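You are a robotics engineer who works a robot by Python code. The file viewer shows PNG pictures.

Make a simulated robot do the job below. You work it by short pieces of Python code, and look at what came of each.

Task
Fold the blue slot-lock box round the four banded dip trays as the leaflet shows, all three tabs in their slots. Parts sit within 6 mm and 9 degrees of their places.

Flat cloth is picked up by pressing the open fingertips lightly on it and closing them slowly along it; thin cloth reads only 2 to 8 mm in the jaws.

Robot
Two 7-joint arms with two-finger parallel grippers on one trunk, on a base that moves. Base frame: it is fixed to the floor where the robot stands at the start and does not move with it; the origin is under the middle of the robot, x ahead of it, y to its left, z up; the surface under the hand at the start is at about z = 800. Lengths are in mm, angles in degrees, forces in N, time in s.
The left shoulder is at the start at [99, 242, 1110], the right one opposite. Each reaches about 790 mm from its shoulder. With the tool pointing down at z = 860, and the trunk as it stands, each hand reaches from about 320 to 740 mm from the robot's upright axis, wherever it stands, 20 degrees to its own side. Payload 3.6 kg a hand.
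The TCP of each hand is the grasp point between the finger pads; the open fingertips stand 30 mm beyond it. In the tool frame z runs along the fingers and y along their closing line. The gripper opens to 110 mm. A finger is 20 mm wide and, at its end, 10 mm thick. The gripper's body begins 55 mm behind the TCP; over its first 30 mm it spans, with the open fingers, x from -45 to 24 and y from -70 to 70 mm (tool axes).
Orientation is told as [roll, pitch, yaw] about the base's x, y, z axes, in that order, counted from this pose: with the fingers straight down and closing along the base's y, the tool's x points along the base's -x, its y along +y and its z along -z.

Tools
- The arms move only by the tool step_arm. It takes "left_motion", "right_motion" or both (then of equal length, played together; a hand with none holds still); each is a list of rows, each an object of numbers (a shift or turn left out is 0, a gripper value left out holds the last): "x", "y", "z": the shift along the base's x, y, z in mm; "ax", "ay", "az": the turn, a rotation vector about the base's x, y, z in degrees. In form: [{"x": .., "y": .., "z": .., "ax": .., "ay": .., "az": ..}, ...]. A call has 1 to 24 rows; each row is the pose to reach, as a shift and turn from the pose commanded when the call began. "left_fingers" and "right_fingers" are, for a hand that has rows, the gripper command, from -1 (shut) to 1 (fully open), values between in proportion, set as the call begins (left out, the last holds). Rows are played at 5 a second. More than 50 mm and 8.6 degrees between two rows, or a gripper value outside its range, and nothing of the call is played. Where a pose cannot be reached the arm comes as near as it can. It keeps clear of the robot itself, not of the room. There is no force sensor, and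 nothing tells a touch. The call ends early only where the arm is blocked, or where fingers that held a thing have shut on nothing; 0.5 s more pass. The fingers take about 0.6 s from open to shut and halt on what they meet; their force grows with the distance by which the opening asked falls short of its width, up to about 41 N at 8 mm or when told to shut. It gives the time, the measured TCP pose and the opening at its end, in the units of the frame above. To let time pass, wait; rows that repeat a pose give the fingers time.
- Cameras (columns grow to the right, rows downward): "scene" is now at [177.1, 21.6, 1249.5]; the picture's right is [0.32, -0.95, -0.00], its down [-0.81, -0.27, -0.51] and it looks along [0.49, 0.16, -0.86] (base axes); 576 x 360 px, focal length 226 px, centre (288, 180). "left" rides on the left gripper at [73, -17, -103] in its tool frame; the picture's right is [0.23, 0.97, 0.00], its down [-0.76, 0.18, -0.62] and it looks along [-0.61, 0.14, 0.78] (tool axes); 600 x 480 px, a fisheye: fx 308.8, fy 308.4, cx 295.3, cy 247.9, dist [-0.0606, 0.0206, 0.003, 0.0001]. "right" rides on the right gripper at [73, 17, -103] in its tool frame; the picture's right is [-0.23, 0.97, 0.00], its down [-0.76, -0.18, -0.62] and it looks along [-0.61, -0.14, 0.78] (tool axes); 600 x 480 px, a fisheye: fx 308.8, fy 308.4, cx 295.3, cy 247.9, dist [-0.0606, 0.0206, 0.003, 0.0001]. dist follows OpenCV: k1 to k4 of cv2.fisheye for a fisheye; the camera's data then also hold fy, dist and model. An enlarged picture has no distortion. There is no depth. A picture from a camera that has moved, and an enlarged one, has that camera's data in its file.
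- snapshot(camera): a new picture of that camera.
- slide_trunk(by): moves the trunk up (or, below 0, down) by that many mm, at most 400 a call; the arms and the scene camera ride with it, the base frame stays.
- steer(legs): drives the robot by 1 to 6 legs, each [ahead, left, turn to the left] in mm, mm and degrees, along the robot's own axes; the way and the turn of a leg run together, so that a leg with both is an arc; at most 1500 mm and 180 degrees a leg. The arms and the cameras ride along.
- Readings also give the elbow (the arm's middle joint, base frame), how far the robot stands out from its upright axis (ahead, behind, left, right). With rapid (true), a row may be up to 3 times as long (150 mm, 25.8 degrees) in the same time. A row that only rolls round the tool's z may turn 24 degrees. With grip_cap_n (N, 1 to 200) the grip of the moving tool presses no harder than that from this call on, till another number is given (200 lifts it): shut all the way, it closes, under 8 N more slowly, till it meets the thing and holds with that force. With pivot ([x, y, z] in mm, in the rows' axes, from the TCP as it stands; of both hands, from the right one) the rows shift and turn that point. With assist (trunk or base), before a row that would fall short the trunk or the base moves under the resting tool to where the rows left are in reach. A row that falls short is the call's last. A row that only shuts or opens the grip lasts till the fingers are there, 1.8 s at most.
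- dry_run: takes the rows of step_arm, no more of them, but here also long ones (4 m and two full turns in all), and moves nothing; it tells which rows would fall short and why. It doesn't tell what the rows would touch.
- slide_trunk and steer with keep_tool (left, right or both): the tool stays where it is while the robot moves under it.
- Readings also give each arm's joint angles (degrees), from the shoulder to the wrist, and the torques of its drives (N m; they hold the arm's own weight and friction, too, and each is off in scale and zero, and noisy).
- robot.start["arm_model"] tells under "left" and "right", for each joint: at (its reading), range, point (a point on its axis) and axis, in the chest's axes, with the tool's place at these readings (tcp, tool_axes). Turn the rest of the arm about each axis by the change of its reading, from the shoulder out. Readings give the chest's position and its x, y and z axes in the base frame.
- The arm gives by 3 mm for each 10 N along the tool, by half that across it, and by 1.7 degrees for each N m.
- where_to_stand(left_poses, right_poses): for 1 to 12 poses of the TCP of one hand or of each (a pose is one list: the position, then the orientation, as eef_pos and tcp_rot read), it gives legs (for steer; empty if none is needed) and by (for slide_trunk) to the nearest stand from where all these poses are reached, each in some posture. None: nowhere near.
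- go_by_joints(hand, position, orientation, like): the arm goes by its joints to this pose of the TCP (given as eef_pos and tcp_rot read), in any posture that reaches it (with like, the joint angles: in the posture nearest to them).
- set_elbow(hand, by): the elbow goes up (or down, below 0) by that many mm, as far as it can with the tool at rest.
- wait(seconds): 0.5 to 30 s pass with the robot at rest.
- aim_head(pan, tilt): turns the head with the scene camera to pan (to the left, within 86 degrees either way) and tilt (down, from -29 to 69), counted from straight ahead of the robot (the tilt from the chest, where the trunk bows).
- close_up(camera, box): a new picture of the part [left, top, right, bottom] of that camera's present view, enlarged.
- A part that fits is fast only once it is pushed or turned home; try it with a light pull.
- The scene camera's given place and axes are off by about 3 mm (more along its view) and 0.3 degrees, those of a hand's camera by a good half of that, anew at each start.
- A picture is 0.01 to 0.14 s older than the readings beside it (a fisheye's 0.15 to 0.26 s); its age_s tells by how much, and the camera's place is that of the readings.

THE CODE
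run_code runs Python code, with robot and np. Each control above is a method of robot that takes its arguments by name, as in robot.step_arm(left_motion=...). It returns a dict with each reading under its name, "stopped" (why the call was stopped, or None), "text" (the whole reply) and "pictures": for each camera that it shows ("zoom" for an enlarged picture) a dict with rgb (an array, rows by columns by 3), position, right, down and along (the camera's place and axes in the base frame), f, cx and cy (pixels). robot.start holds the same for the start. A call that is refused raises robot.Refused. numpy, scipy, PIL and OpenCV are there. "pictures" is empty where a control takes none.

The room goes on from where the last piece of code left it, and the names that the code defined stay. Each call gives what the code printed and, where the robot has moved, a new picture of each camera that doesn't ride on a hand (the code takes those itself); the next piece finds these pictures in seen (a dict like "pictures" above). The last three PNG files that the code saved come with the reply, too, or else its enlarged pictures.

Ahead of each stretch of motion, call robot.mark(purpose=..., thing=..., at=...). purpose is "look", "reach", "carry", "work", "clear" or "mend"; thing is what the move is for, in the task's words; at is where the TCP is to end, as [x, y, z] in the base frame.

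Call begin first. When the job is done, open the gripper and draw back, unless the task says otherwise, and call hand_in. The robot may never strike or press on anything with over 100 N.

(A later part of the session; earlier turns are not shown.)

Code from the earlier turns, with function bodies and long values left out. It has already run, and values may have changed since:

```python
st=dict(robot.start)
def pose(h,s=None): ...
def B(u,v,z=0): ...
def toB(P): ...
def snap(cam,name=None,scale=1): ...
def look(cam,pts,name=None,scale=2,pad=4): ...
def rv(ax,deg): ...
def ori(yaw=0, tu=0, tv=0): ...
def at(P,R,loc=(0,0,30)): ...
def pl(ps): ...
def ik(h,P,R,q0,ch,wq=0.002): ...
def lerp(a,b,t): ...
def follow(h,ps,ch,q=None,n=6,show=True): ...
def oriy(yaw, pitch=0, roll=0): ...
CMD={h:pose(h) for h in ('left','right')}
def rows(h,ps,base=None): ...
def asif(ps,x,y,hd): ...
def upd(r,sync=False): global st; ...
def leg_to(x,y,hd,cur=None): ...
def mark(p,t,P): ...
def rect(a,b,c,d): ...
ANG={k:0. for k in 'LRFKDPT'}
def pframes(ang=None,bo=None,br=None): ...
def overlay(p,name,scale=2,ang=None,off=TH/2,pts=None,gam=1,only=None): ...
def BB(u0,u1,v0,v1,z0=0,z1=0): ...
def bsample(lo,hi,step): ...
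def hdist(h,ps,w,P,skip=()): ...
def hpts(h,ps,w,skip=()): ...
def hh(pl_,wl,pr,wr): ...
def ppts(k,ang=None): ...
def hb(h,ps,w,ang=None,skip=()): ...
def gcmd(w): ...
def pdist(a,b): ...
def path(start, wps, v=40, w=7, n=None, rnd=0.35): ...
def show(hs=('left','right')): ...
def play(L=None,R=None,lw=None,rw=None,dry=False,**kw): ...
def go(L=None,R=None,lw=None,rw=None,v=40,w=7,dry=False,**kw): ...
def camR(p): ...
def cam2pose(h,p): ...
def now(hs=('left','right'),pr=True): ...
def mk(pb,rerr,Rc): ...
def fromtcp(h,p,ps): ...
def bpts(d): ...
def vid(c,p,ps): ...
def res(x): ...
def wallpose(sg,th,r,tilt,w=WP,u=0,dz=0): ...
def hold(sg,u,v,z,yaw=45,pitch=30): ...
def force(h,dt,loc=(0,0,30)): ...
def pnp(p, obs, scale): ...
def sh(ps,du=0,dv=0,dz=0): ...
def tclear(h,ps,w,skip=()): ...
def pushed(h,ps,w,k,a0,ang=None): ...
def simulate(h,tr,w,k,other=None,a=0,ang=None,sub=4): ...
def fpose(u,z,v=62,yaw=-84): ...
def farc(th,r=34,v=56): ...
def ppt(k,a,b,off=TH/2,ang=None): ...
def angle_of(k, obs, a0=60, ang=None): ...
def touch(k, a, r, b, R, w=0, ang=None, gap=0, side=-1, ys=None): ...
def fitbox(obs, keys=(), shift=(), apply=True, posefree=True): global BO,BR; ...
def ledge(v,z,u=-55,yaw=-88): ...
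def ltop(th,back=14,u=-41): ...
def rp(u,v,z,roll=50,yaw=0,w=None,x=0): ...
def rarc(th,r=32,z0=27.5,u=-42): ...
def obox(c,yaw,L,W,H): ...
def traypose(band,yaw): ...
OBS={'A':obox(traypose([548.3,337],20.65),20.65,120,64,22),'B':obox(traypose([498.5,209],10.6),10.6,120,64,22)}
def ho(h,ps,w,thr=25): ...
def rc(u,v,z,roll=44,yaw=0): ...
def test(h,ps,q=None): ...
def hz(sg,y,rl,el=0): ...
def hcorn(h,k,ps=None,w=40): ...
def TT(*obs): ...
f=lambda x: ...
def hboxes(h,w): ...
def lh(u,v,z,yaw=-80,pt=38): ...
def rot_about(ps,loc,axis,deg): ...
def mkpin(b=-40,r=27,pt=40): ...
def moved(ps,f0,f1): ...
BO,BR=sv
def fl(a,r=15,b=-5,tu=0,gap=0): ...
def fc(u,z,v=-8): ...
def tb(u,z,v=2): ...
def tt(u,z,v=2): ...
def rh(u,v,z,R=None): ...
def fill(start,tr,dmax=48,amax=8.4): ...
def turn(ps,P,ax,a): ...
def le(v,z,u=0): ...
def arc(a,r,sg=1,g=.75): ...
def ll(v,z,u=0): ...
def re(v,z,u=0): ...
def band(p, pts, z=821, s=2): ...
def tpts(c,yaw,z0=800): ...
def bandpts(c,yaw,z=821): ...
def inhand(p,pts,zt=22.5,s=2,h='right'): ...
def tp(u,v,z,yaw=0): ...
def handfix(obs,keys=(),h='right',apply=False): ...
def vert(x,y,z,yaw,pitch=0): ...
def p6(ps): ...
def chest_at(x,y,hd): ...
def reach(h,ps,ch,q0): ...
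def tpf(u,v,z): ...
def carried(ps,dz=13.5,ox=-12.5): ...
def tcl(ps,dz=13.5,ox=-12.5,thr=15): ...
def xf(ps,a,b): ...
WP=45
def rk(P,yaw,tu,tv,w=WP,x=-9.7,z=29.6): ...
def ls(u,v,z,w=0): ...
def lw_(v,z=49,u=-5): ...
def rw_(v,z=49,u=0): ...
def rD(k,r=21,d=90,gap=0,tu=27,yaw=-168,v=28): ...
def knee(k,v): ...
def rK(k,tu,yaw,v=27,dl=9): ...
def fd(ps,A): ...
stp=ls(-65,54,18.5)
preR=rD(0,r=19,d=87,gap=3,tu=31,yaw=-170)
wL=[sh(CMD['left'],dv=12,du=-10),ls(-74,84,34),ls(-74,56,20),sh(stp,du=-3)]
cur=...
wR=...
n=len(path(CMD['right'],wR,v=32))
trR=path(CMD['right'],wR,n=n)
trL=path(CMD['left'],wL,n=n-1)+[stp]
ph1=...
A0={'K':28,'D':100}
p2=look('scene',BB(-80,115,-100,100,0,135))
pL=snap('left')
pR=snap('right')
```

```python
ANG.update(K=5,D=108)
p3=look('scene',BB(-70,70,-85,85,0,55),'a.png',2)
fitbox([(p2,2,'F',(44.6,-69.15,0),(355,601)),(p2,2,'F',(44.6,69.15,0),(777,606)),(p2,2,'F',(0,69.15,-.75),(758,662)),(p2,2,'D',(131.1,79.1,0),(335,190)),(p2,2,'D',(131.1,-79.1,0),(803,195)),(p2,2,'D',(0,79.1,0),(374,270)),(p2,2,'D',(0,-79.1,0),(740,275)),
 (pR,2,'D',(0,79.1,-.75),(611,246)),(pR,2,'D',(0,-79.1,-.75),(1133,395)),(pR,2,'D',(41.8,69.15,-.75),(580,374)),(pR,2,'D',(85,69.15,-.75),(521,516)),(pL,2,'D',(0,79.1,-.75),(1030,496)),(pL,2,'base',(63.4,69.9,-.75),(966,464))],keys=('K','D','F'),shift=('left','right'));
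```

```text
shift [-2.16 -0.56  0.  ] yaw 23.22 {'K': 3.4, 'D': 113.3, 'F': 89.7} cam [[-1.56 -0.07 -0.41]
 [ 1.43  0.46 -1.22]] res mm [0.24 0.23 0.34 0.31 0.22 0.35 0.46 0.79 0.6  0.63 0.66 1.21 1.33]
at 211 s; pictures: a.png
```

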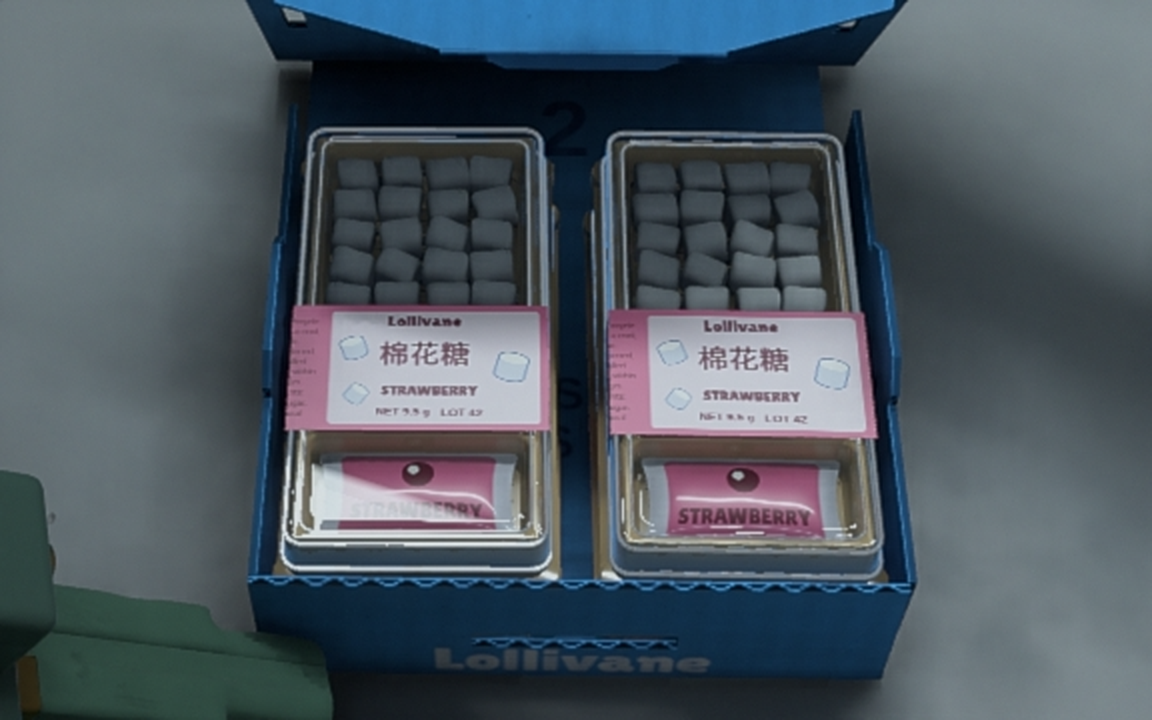

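```python
yb=np.degrees(np.arctan2(BR[1,0],BR[0,0]))
co=(-9.7,WP/2+9.3,29.6)
def rc2(u,z,tu,v=34,ln=-28,yaw=-180): return at(B(u,v,z),ori(yaw,tu,ln),co)
for ln in (-20,-28,-35):
    for tu in (17,20,23):
        q=rc2(109.7,8,tu,ln=ln); print(ln,tu,fd(q,{'K':3.4,'D':90}),fd(q,{'K':3.4,'D':95}),tclear('right',q,WP))
def cpt(k,r=5,d=93): return toB(ppt('D',r,0,-.75,{'K':k,'D':d}))[[0,2]]
for k in (3.4,8,13,18,23): print(k,cpt(k))
```

```text
-20 17 [-0.2, 8.3, -1.6] [0.2, 9.8, 6.0] 1.7
-20 20 [-0.2, 9.1, 2.4] [0.2, 10.6, 10.9] 0.7
-20 23 [-0.2, 9.8, 7.2] [0.2, 11.2, 15.9] -0.3
-28 17 [-0.2, 9.1, -2.5] [0.2, 11.2, 4.8] 1.6
-28 20 [-0.2, 10.2, 1.4] [0.2, 12.4, 9.6] 0.6
-28 23 [-0.2, 11.2, 6.0] [0.2, 13.7, 14.2] -0.3
-35 17 [-0.2, 10.6, -3.2] [0.2, 13.3, 3.0] 1.5
-35 20 [-0.2, 11.9, 0.2] [0.2, 14.8, 7.6] 0.6
-35 23 [-0.2, 13.4, 4.2] [0.2, 16.2, 12.1] -0.4
3.4 [109.41   8.52]
8 [108.64  12.19]
13 [107.47  16.09]
18 [105.96  19.87]
23 [104.13  23.51]
at 211 s; pictures: none, as the robot has not moved
```

```python
tr=fill(CMD['right'],[lerp(CMD['right'],rc2(101,39,18),.5),rc2(101,39,18),rc2(109,30,19),rc2(113,19,19.5),rc2(113,10,19.5),rc2(110.5,8.5,19.5),rc2(107,8.5,19),rc2(104.5,9.5,18.5),rc2(103,12.2,17.5),rc2(102.5,16,16),rc2(101.6,19.8,14.5),rc2(100,23.3,13)])
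t0R=np.array(st['right_joint torques']); t0L=np.array(st['left_joint torques'])
mark('work','back wall',tr[-1][0])
play(R=tr); show(['left']); print(force('left',np.array(st['left_joint torques'])-t0L))
A0={'K':22,'D':92}
p2=look('scene',BB(-80,115,-100,100,0,135)); overlay(p2,'a.png',2,A0,off=0); pL=snap('left'); overlay(pL,'b.png',2,A0,off=0); pR=snap('right'); overlay(pR,'c.png',2,A0,off=0,only=['D','K']);
```

```text
["right joints allow a turn about the tool's z of: [160.0, -200.0]"]
right tcp(box) [119.63  49.18  60.3 ] err [ 0.94  1.   -0.83] rot err [-0.19 -0.5   0.13] w 45.1 q [  86.   11.  -76.   64. -110.   92.   25.]
left tcp(box) [-81.93  80.81  30.  ] err [-1.04  1.48 -0.1 ] rot err [-0.04  0.19  0.02] w 0.1 q [ 36.  48. -53. 134.  76. -62.   3.]
(array([ 3.75, -0.14,  0.16]), array([ 0.26, -0.03,  0.03, -0.13,  0.05, -0.  ,  0.03]))
at 214 s; pictures: scene, a.png, b.png, c.png
```

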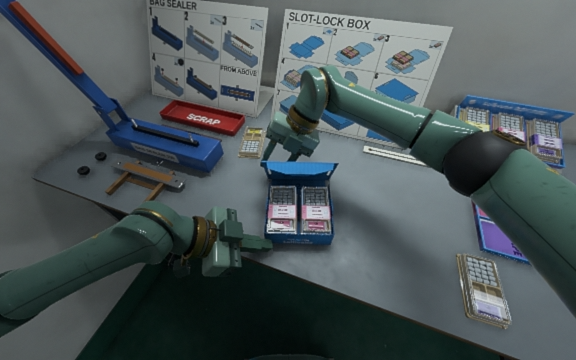

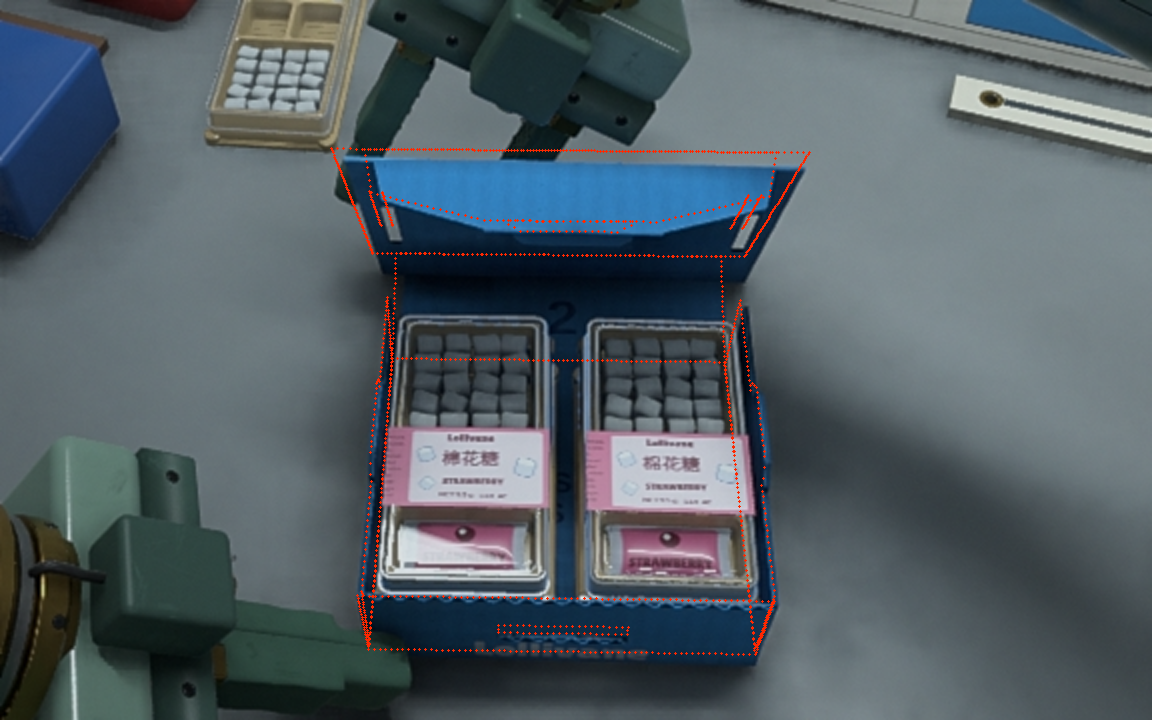

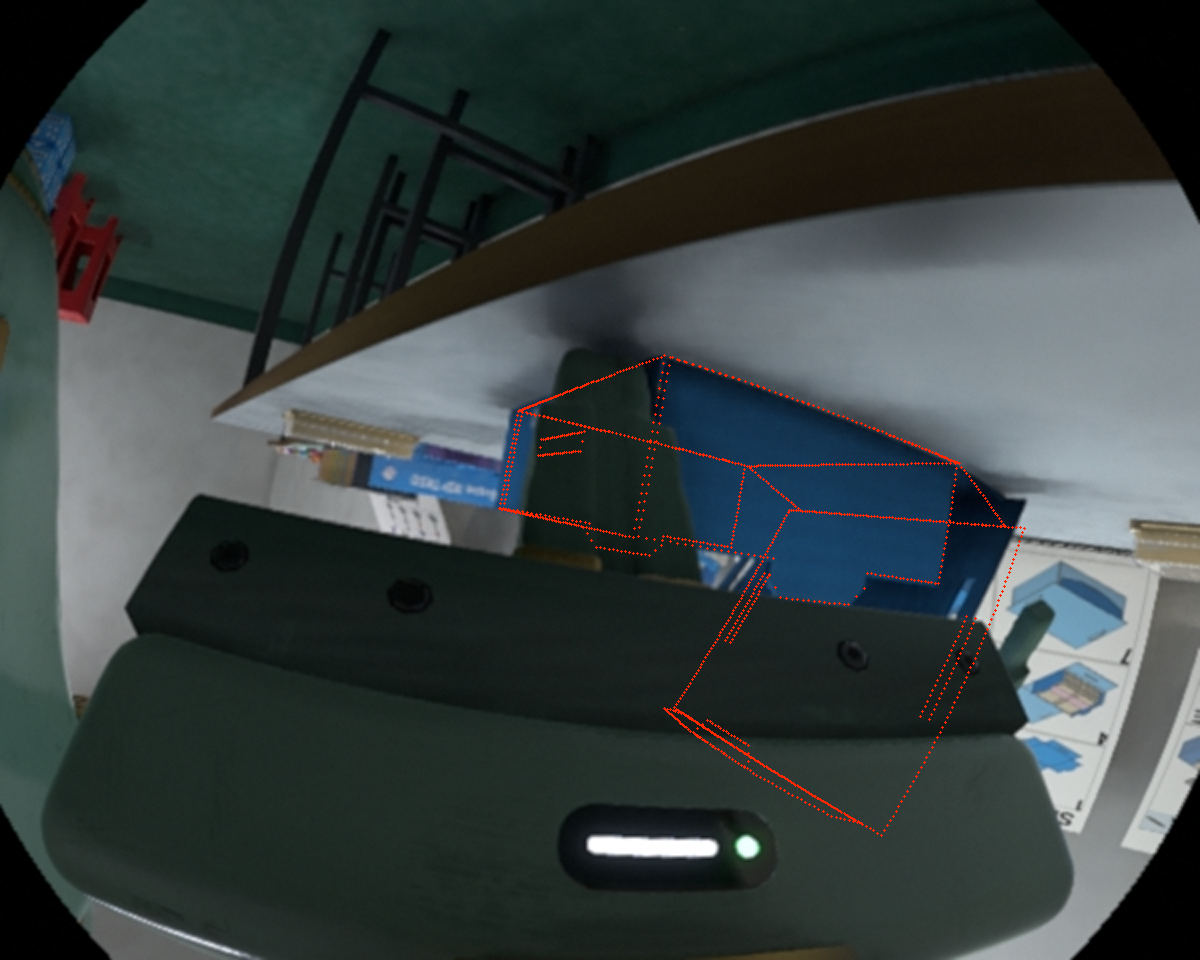

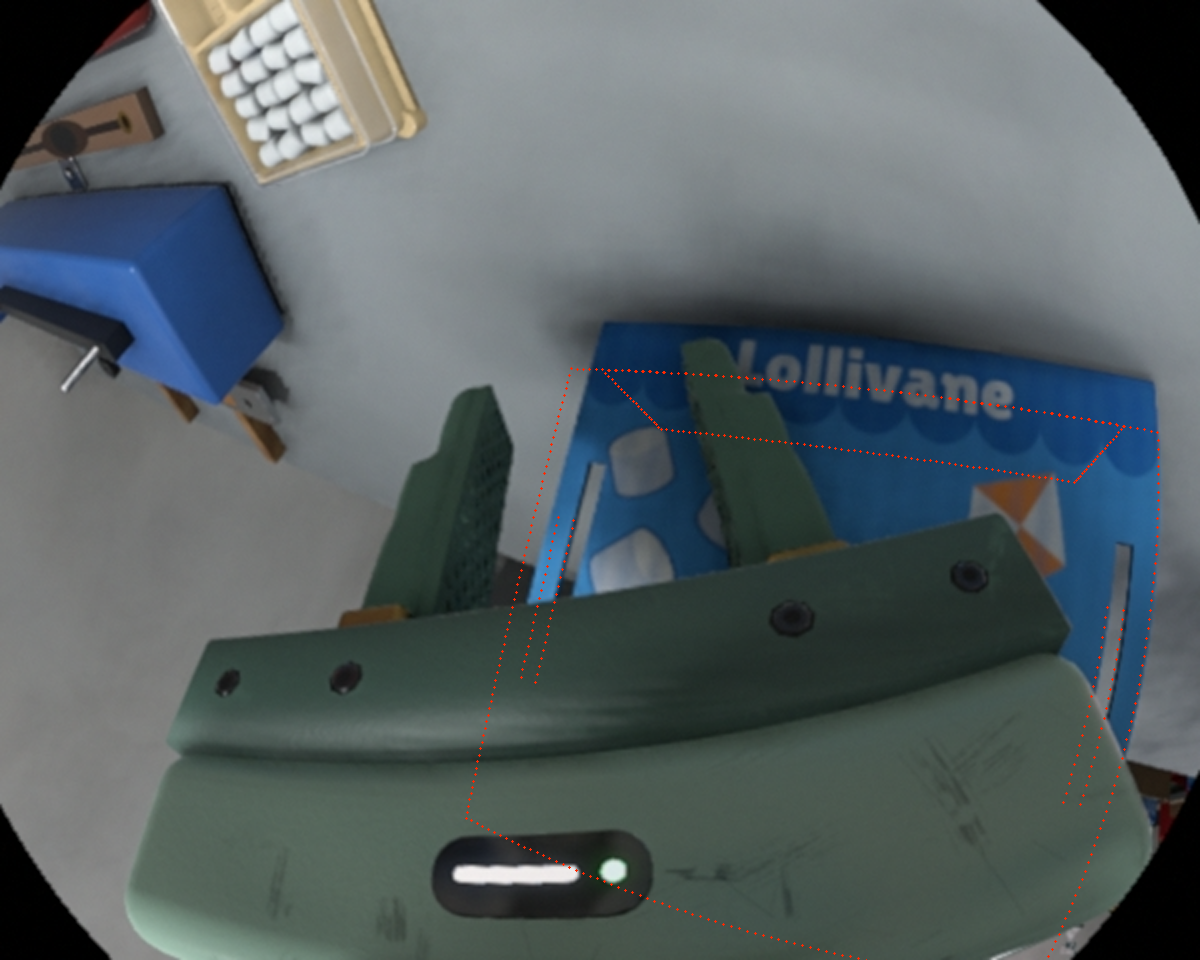

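```python
fitbox([(p2,2,'F',(44.6,-69.15,0),(358,595)),(p2,2,'F',(44.6,69.15,0),(776,605)),(p2,2,'F',(0,69.15,-.75),(756,665)),(p2,2,'D',(131.1,79.1,0),(342,156)),(p2,2,'D',(131.1,-79.1,0),(806,167)),(p2,2,'D',(0,79.1,0),(381,273)),(p2,2,'D',(0,-79.1,0),(747,281)),
 (pR,2,'D',(0,79.1,-.75),(604,322)),(pR,2,'D',(0,-79.1,-.75),(1153,381)),(pR,2,'D',(41.8,69.15,-.75),(598,464)),(pR,2,'D',(41.8,-69.15,-.75),(1124,544)),(pL,2,'D',(0,79.1,-.75),(1027,499))],keys=('K','D','F'),shift=('left','right'))
yb=np.degrees(np.arctan2(BR[1,0],BR[0,0]))
for k,(u_,v_,z_) in {'A':(.7,-36,1.5),'B':(2.5,33.5,1.5),'C':(2.5,35,22.5),'D':(2,-36.3,22.5)}.items(): OBS[k]=tpts(B(u_,v_,0),yb,800+z_)
RH=oriy(-82,56)
def lhold(z,u=-3,v=44): return at(B(u,v,z),RH,(9.7,0,29.6))
def pinF(k,d,p_=83,b=-42): return at(ppt('P',13,b,0,{'K':k,'D':d,'P':p_}),rv(BR[:,1],-(k+d+p_-180))@hz(-1,13,-180))
sw=[(3.4,90),(15,84),(30,78),(45,73),(60,69),(75,66)]
for k,d in sw:
    A={'K':k,'D':d}; q=pinF(k,d); print(k,toB(q[0]).round(),hb('right',q,1.5,A),ho('right',q,1.5,40),hb('left',lhold(43.5),0,A),hh(lhold(43.5),0,q,1.5)[0])
A={'K':3.4,'D':90}; g0=pinF(3.4,90); preF=(g0[0]-g0[1][:,2]*58,g0[1])
wR=[rc2(118,30,19),at(B(134,48,95),ori(-180,12,-30)),at(B(130,30,188),ori(-180,2,-38)),at(B(85,-95,185),ori(-180,-5,-66)),preF]
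wL=[sh(CMD['left'],du=-10,dz=6),lerp(lhold(62,-75,52),sh(CMD['left'],dz=58),.4),lhold(64),lhold(48)]
trR=path(CMD['right'],wR,v=30,w=8); trL=[CMD['left']]*2+path(CMD['left'],wL,n=len(trR)-4)+[lhold(43),lhold(40)]
for a,b in zip(trL,trR): print(toB(a[0]+a[1][:,2]*30).round(),hb('left',a,0,A),'|',toB(b[0]+b[1][:,2]*30).round(),hb('right',b,WP,A),{k:v for k,v in ho('right',b,WP,45).items() if len(k)>1})
play(L=trL,R=trR+[pinF(*s) for s in sw],dry=True); test('right',[wR[2],wR[3],preF,g0,pinF(45,73),pinF(75,66)])
```

```text
shift [-2.62 -0.92  0.  ] yaw 22.39 {'K': 2.2, 'D': 108.8, 'F': 92.4} cam [[-0.69 -0.6  -2.45]
 [ 0.45  0.73  2.39]] res mm [0.17 0.31 0.39 0.66 0.26 0.38 0.72 0.77 0.82 0.8  0.7  0.32]
3.4 [ 82. -71. 136.] {'D': (3.4, 'f-'), 'P': (0.7, 'f+')} {} {'L': (2.1, 'F+')} (120.8, 'f+')
15 [ 67. -71. 141.] {'D': (3.4, 'f-'), 'P': (0.7, 'f-')} {} {'L': (2.1, 'F+')} (117.0, 'f+')
30 [ 43. -71. 145.] {'D': (3.4, 'f-'), 'P': (0.7, 'f+')} {} {'L': (2.1, 'F+')} (109.9, 'f+')
45 [ 16. -71. 142.] {'D': (3.4, 'f-'), 'P': (0.7, 'f+')} {} {'L': (2.1, 'F+')} (102.9, 'f+')
60 [-13. -71. 132.] {'D': (3.4, 'f-'), 'P': (0.7, 'f-')} {'grape': (33.1, 'w2')} {'L': (2.1, 'F+'), 'D': (8.7, 'box')} (94.1, 'f-')
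75 [-41. -71. 114.] {'D': (3.4, 'f-'), 'P': (0.7, 'f+')} {'grape': (21.4, 'w2')} {'L': (2.1, 'F+'), 'D': (8.0, 'F+')} (87.3, 'f-')
[-74.  57.  11.] {'base': (3.6, 'f+'), 'L': (2.3, 'F+'), 'F': (0.3, 'f+')} | [125.  63.  38.] {'D': (0.2, 'box'), 'P': (5.1, 'box')} {}
[-74.  57.  11.] {'base': (3.6, 'f+'), 'L': (2.3, 'F+'), 'F': (0.3, 'f+')} | [133.  57.  61.] {'D': (9.3, 'box'), 'P': (9.4, 'box')} {}
[-80.  57.  14.] {'base': (10.3, 'f+'), 'L': (7.3, 'F+'), 'F': (6.2, 'f+')} | [134.  50.  87.] {} {}
[-82.  56.  27.] {'L': (10.4, 'F+'), 'F': (8.8, 'f+')} | [133.  44. 114.] {} {}
[-79.  54.  41.] {'L': (10.2, 'f+'), 'F': (7.2, 'f+')} | [132.  39. 141.] {} {}
[-76.  52.  55.] {'L': (10.2, 'f+'), 'F': (6.5, 'f+')} | [130.  32. 168.] {} {}
[-69.  50.  66.] {'F': (12.5, 'f+')} | [124.  14. 185.] {} {}
[-56.  47.  70.] {} | [116.  -9. 187.] {} {}
[-43.  45.  70.] {} | [107. -33. 186.] {} {}
[-29.  43.  71.] {} | [ 98. -57. 185.] {} {}
[-16.  41.  71.] {} | [ 90. -81. 183.] {} {}
[-3. 38. 70.] {} | [ 83. -94. 174.] {} {}
[-2. 38. 60.] {'L': (9.8, 'F+')} | [ 80. -96. 162.] {} {}
[-2. 38. 56.] {'L': (5.8, 'F+')} | [ 78. -97. 149.] {} {}
[-2. 38. 51.] {'L': (1.7, 'F+')} | [ 76. -98. 140.] {} {}
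[-2. 38. 48.] {'L': (-0.6, 'F+')} | [ 75. -99. 136.] {} {}
22 rows; every row is in reach
right [  93.   23.  -66.   82. -108.   92.   31.] 0.0 0.0 [ -39. -320.  275.]
right [ 62.  50. -41. 103. -84.  75.  12.] 0.0 0.0 [-151. -452.  189.]
right [ 31.  45. -25. 106. -66.  55.   4.] 0.0 0.0 [-231. -441.  104.]
right [ 38.  39. -32. 104. -73.  49.  11.] 0.0 0.0 [-202. -410.   92.]
right [ 23.  39. -24. 117. -72.  47. -14.] 0.0 0.0 [-259. -416.   71.]
right [  9.  36. -19. 120. -70.  53. -50.] 0.0 0.0 [-318. -404.   50.]
at 214 s; pictures: scene
```

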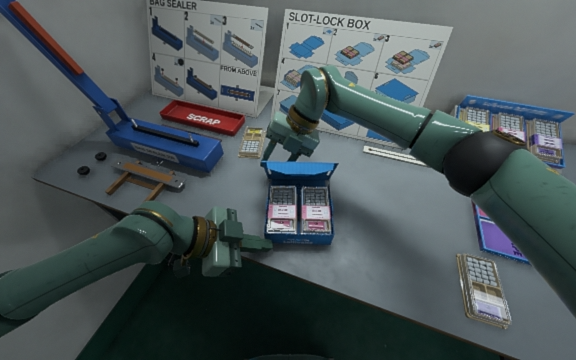

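```python
RH=oriy(-84,59)
def lhold(z,u=-3,v=37): return at(B(u,v,z),RH,(9.7,0,29.6))
def pinF(k,d,p_=83,b=-42): return at(ppt('P',13.5,b,0,{'K':k,'D':d,'P':p_}),rv(BR[:,1],-(k+d+p_-180))@hz(-1,0,-180))
sw=[(2.5,90),(15,84),(30,77),(45,71),(58,67),(71,64)]
for k,d in sw:
    A={'K':k,'D':d}; q=pinF(k,d); print(k,toB(q[0]).round(),hb('right',q,1.5,A),ho('right',q,1.5,60),hb('left',lhold(43.5),0,A),hh(lhold(43.5),0,q,1.5)[0])
print(tclear('left',lhold(40),0))
A={'K':2.5,'D':90}; g0=pinF(2.5,90); preF=sh(g0,du=-8,dv=-56)
wR=[rc2(120,28,21),at(B(136,48,95),ori(-180,12,-30)),at(B(132,30,188),ori(-180,2,-38)),at(B(88,-95,185),ori(-180,-2,-66)),preF]
wL=[sh(CMD['left'],du=-12,dz=6),lerp(lhold(66,-78,48),sh(CMD['left'],du=-8,dz=60),.4),lhold(64),lhold(48)]
trR=path(CMD['right'],wR,v=30,w=8); trL=[CMD['left']]*2+path(CMD['left'],wL,n=len(trR)-4)+[lhold(43),lhold(40)]
for a,b in zip(trL,trR): print(hb('left',a,0,A),'|',hb('right',b,WP,A),{k:v for k,v in ho('right',b,WP,45).items() if len(k)>1})
play(L=trL,R=trR+[pinF(*s) for s in sw],dry=True); test('right',[wR[2],wR[3],preF,g0,pinF(45,71),pinF(71,64)])
```

```text
2.5 [ 90. -72. 135.] {'D': (3.6, 'F-'), 'P': (0.7, 'f+')} {} {'L': (4.6, 'F+')} (118.8, 'f+')
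15 [ 74. -72. 142.] {'D': (3.6, 'F-'), 'P': (0.7, 'f+')} {} {'L': (4.6, 'F+')} (113.8, 'f+')
30 [ 52. -72. 147.] {'D': (3.6, 'F-'), 'P': (0.7, 'f+')} {} {'L': (4.6, 'F+')} (107.8, 'f+')
45 [ 26. -72. 147.] {'D': (3.6, 'F-'), 'P': (0.7, 'f+')} {} {'L': (4.6, 'F+')} (101.6, 'f+')
58 [  1. -72. 141.] {'D': (3.6, 'F-'), 'P': (0.7, 'f+')} {} {'L': (4.6, 'F+'), 'D': (11.4, 'box')} (95.1, 'f-')
71 [-25. -72. 129.] {'D': (3.6, 'F-'), 'P': (0.7, 'f+')} {} {'L': (4.6, 'F+'), 'D': (4.1, 'box'), 'P': (14.7, 'box')} (87.5, 'f-')
21.8
{'base': (3.6, 'f+'), 'L': (2.3, 'F+'), 'F': (0.3, 'f+')} | {'D': (-1.9, 'box'), 'P': (2.1, 'box')} {}
{'base': (3.6, 'f+'), 'L': (2.3, 'F+'), 'F': (0.3, 'f+')} | {'D': (10.7, 'box'), 'P': (10.6, 'box')} {}
{'base': (10.6, 'f+'), 'L': (7.9, 'F+'), 'F': (6.8, 'f+')} | {} {}
{'L': (12.7, 'F+'), 'F': (11.5, 'f+')} | {} {}
{'L': (13.7, 'f+'), 'F': (10.8, 'f+')} | {} {}
{'F': (11.0, 'f+')} | {} {}
{} | {} {}
{} | {} {}
{} | {} {}
{} | {} {}
{} | {} {}
{} | {} {}
{'L': (12.7, 'F+')} | {} {}
{'L': (8.5, 'F+')} | {} {}
{'L': (4.2, 'F+')} | {} {}
{'L': (1.6, 'F+')} | {} {}
22 rows; every row is in reach
right [  94.   23.  -66.   81. -107.   92.   31.] 0.0 0.0 [ -38. -319.  276.]
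right [ 63.  49. -42. 101. -83.  77.  13.] 0.0 0.0 [-146. -448.  190.]
right [ 43.  42. -32.  91. -65.  76.  -8.] 0.0 0.0 [-187. -424.  114.]
right [ 46.  36. -35.  91. -69.  70.  -3.] 0.0 0.0 [-166. -393.  104.]
right [ 35.  41. -30. 108. -71.  63. -18.] 0.0 0.0 [-212. -418.   93.]
right [ 24.  43. -26. 117. -72.  60. -37.] 0.0 0.0 [-256. -430.   82.]
at 214 s; pictures: scene
```

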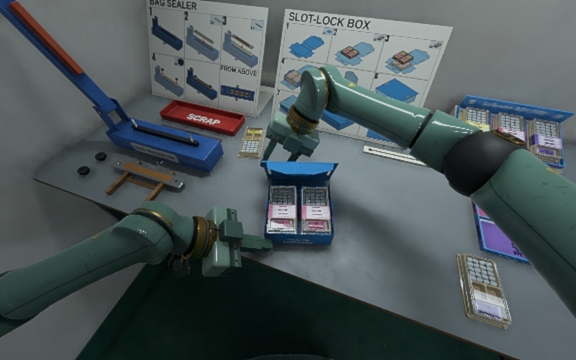

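```python
trR=fill(CMD['right'],[rc2(108,24,17)]+path(rc2(108,24,17),wR,v=30,w=8)); trL=[CMD['left']]*2+path(CMD['left'],wL,n=len(trR)-4)+[lhold(43),lhold(40)]
mark('mend','back wall, to lift it by the flap',g0[0])
play(L=trL,R=trR); print(toB(np.array(st['right_elbow'])))
ANG.update(K=2,D=90,F=88)
p2=look('scene',BB(-80,115,-100,100,0,135)); overlay(p2,'a.png',2,off=0,only=[]); pR=snap('right'); overlay(pR,'c.png',2,off=0);
```

```text
["left joints allow a turn about the tool's z of: [150.0, -260.0]", "right joints allow a turn about the tool's z of: [240.0, -160.0]"]
left tcp(box) [-3.59 57.44 67.1 ] err [1.54 0.18 3.54] rot err [-0.59 -0.12  0.6 ] w 0.1 q [ 47.  40. -51. 117. 100. -60. -20.]
right tcp(box) [  82.17 -127.9   135.4 ] err [0.09 0.1  0.61] rot err [-0.    0.2   0.11] w 45.1 q [ 43.  42. -32.  91. -65.  76.  -8.]
[-185.52 -424.06  115.8 ]
at 218 s; pictures: scene, a.png, c.png
```

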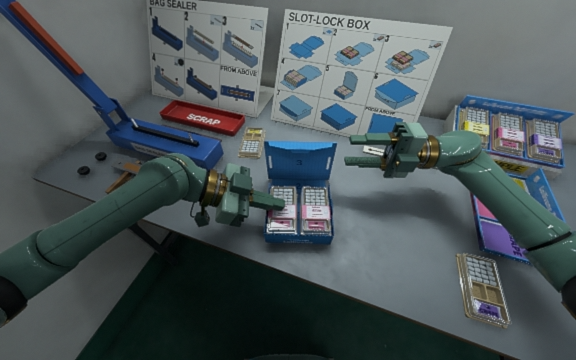

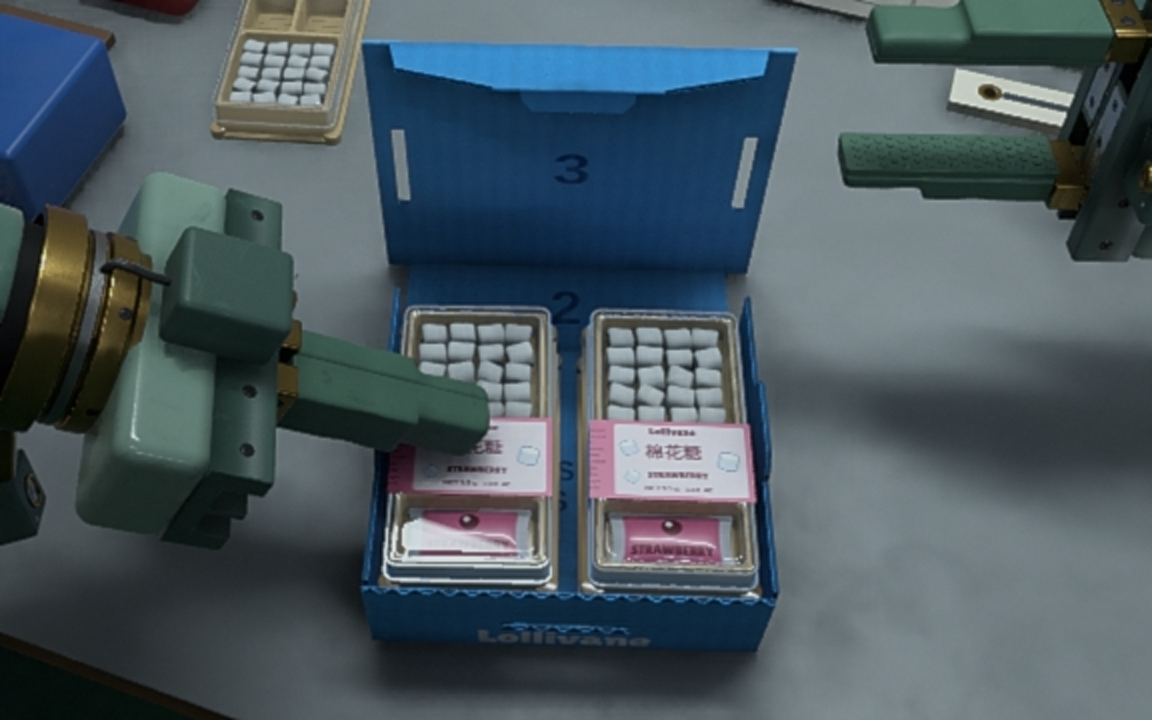

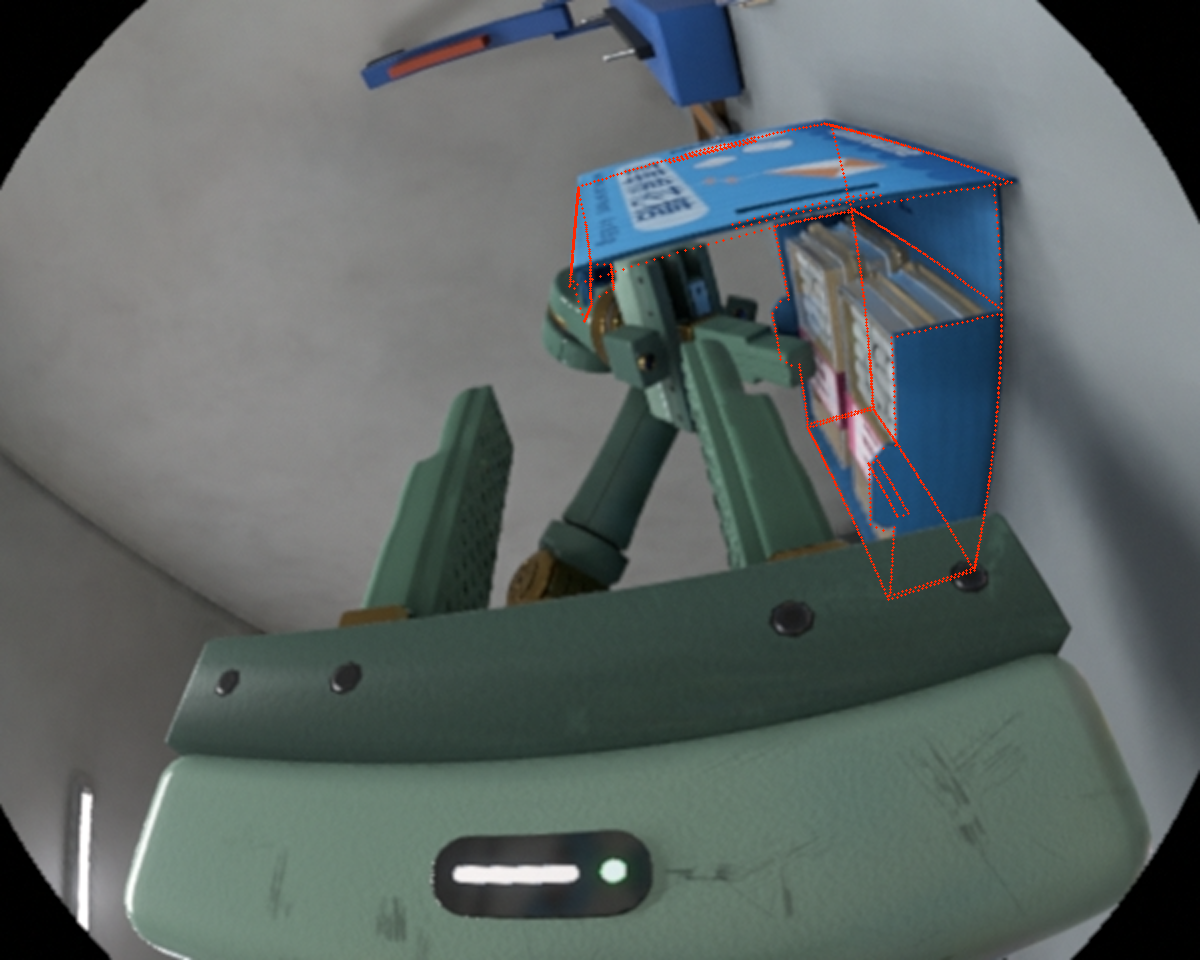

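```python
fitbox([(p2,2,'F',(44.6,-69.15,0),(360,589)),(p2,2,'F',(44.6,69.15,0),(777,599)),(p2,2,'F',(0,69.15,-.75),(757,651)),(p2,2,'F',(0,-69.15,-.75),(371,641)),(p2,2,'D',(131.1,79.1,0),(361,42)),(p2,2,'D',(131.1,-79.1,0),(797,50)),(p2,2,'D',(0,79.1,0),(387,264)),(p2,2,'D',(0,-79.1,0),(748,272)),
 (p2,2,'P',(25.5,28,0),(495,88)),(p2,2,'P',(25.5,-28,0),(664,92)),(p2,2,'L',(44.2,-61.8,0),(398,289)),(p2,2,'R',(44.2,61.8,0),(747,298)),
 (pR,2,'D',(131.1,79.1,0),(578,176)),(pR,2,'D',(131.1,-79.1,0),(571,271)),(pR,2,'D',(0,-79.1,0),(1017,181)),(pR,2,'D',(0,79.1,0),(825,121)),(pR,2,'R',(44.2,61.8,0),(893,336))],keys=('K','D','F','P','L','R'),shift=('right',))
yb=np.degrees(np.arctan2(BR[1,0],BR[0,0]))
g0=pinF(ANG['K'],ANG['D'],ANG['P'])
tr=path(CMD['right'],[sh(g0,du=-3,dv=-30),g0],v=20)
for q in tr: print(hb('right',q,WP))
```

```text
shift [ 0.88 -0.04  0.  ] yaw 22.13 {'K': 0.7, 'D': 89.8, 'F': 88.6, 'P': 84.1, 'L': 92.0, 'R': 89.6} cam [[-0.29 -0.03  0.33]] res mm [0.57 0.62 0.5  0.57 0.26 0.15 0.41 0.34 1.17 1.85 0.21 0.17 0.74 0.44 0.47 1.09 0.26]
{}
{'D': (10.1, 'f+')}
{'D': (7.5, 'f+')}
{'D': (6.4, 'F+')}
{'D': (5.8, 'f+')}
at 218 s; pictures: none, as the robot has not moved
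```

```python
mark('reach','front flap, to lift the back wall',g0[0])
play(R=tr); play(R=[g0],rw=0)
t0R=np.array(st['right_joint torques'])
tr=[pinF(k,d) for k,d in ((4,88.5),(10,86),(18,82.5),(27,78.5),(35,75))]
mark('work','back wall',tr[-1][0])
play(R=tr); show(['left']); print(force('right',np.array(st['right_joint torques'])-t0R),toB(np.array(st['right_elbow'])))
A0={'K':35,'D':75,'P':83}
p2=look('scene',BB(-80,115,-100,100,0,135)); overlay(p2,'a.png',2,A0,off=0); pR=snap('right'); overlay(pR,'c.png',2,A0,off=0);
```

```text
["right joints allow a turn about the tool's z of: [240.0, -170.0]"]
right tcp(box) [ 95.29 -71.94 133.8 ] err [0.38 0.06 0.12] rot err [-0.1  -0.02 -0.12] w 45.1 q [ 47.  36. -36.  90. -68.  69.  -2.]
["right joints allow a turn about the tool's z of: [240.0, -170.0]"]
right tcp(box) [ 95.51 -71.93 133.3 ] err [ 0.6   0.07 -0.38] rot err [-0.1  -0.02 -0.12] w 0.8 q [ 47.  36. -36.  90. -68.  70.  -3.]
["right joints allow a turn about the tool's z of: [260.0, -160.0]"]
right tcp(box) [ 44.67 -71.65 146.7 ] err [ 1.66  0.35 -0.53] rot err [-0.19 -0.1  -0.07] w 0.8 q [ 39.  39. -31. 104. -71.  64. -13.]
left tcp(box) [-4.66 57.65 67.  ] err [1.61 0.37 3.44] rot err [-0.59 -0.12  0.6 ] w 0.1 q [ 47.  40. -51. 117. 100. -60. -20.]
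(array([-1.92, -1.76,  1.38]), array([-2.2 , -0.43,  0.48,  0.07,  0.12, -0.09, -0.1 ])) [-197.37 -413.35   95.5 ]
at 222 s; pictures: scene, a.png, c.png
```

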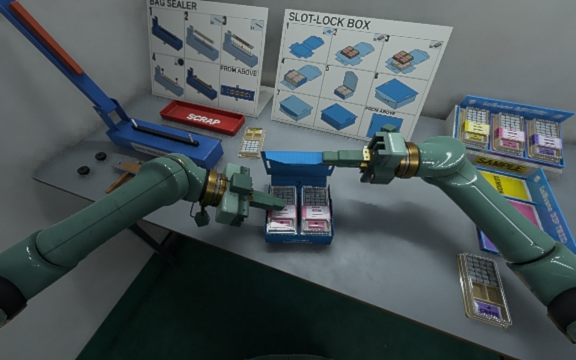

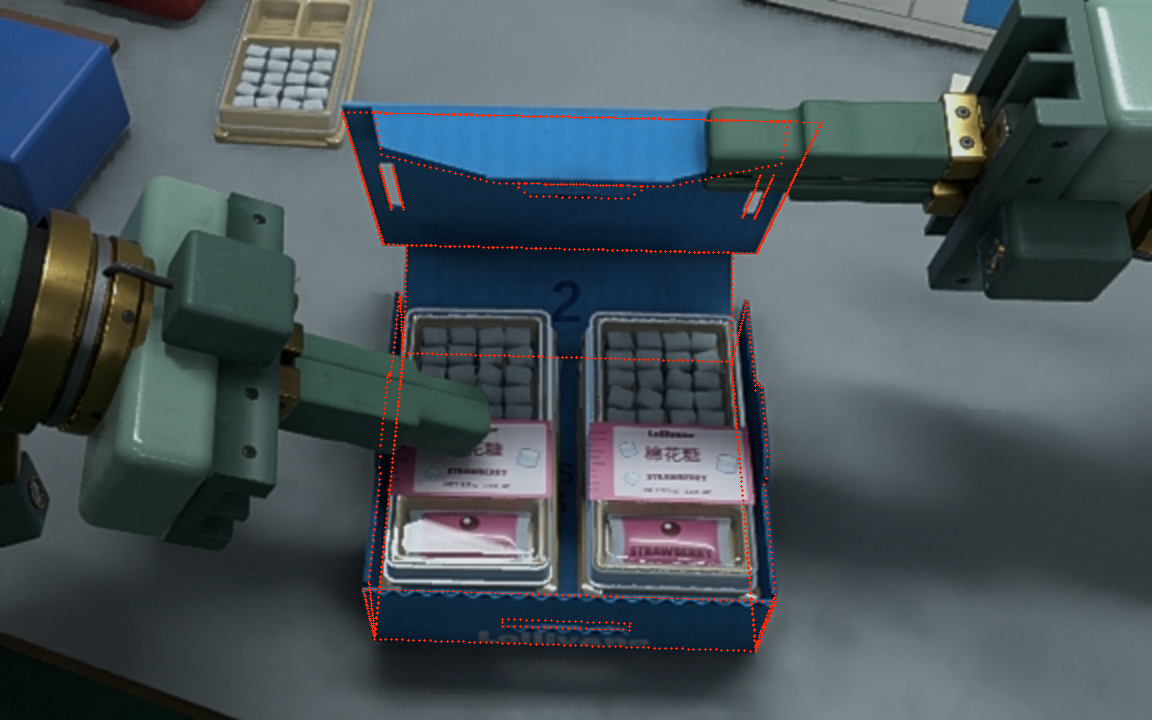

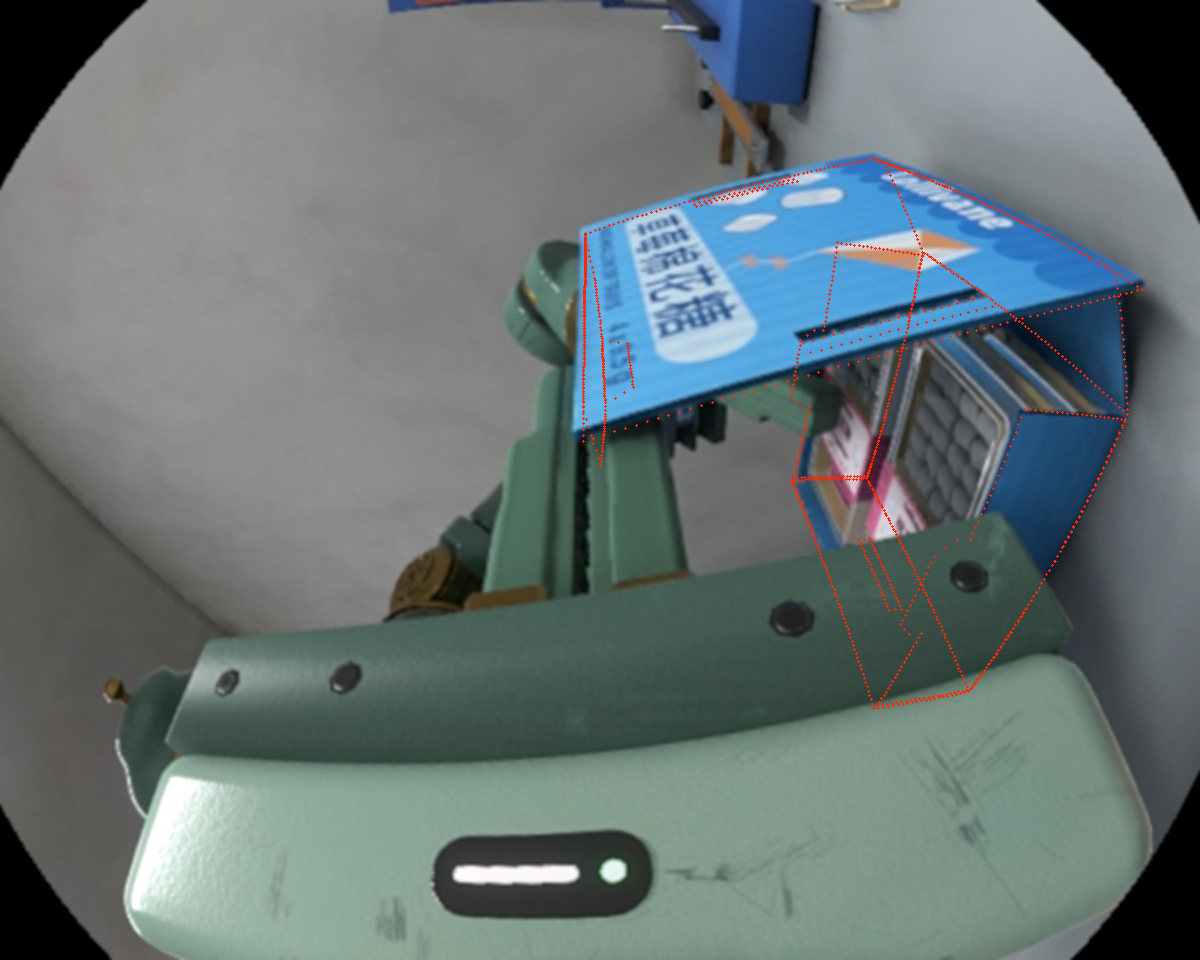

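```python
tr=[pinF(k,d) for k,d in ((42,72),(52,68),(62,64),(71,61),(75,60),(75,60),(70,61.5),(60,65),(50,69),(43,72.5),(40,74))]
print(hb('left',pose('left'),0,{'K':75,'D':60}))
mark('work','back wall',tr[4][0])
play(R=tr); print(toB(np.array(st['right_elbow'])))
mark('clear','front flap',sh(tr[-1],dv=-50)[0])
play(R=[tr[-1],sh(tr[-1],dv=-12),sh(tr[-1],dv=-35,du=-2),sh(tr[-1],dv=-52,du=-2,dz=4)],rw=WP)
ANG.update(K=40,D=74,P=83)
p2=look('scene',BB(-80,115,-100,100,0,135)); overlay(p2,'a.png',2,off=0,only=[]); pR=snap('right'); overlay(pR,'c.png',2,off=0)
pz=look('scene',BB(-68,-40,-75,75,30,46),'b.png',2)
```

```text
{'L': (4.1, 'F+'), 'D': (4.7, 'box')}
["right joints allow a turn about the tool's z of: [270.0, -150.0]"]
right tcp(box) [ 32.62 -70.75 145.8 ] err [ 0.29  1.25 -0.27] rot err [ 0.1 -0.1  1. ] w 0.8 q [ 37.  40. -31. 106. -70.  64. -17.]
[-201.31 -414.02   94.3 ]
["right joints allow a turn about the tool's z of: [260.0, -150.0]"]
right tcp(box) [  30.6  -125.09  149.6 ] err [ 0.27 -1.09 -0.47] rot err [-0.1  -0.    0.04] w 45.1 q [ 33.  46. -25. 106. -65.  69. -22.]
at 226 s; pictures: scene, a.png, c.png, b.png
```

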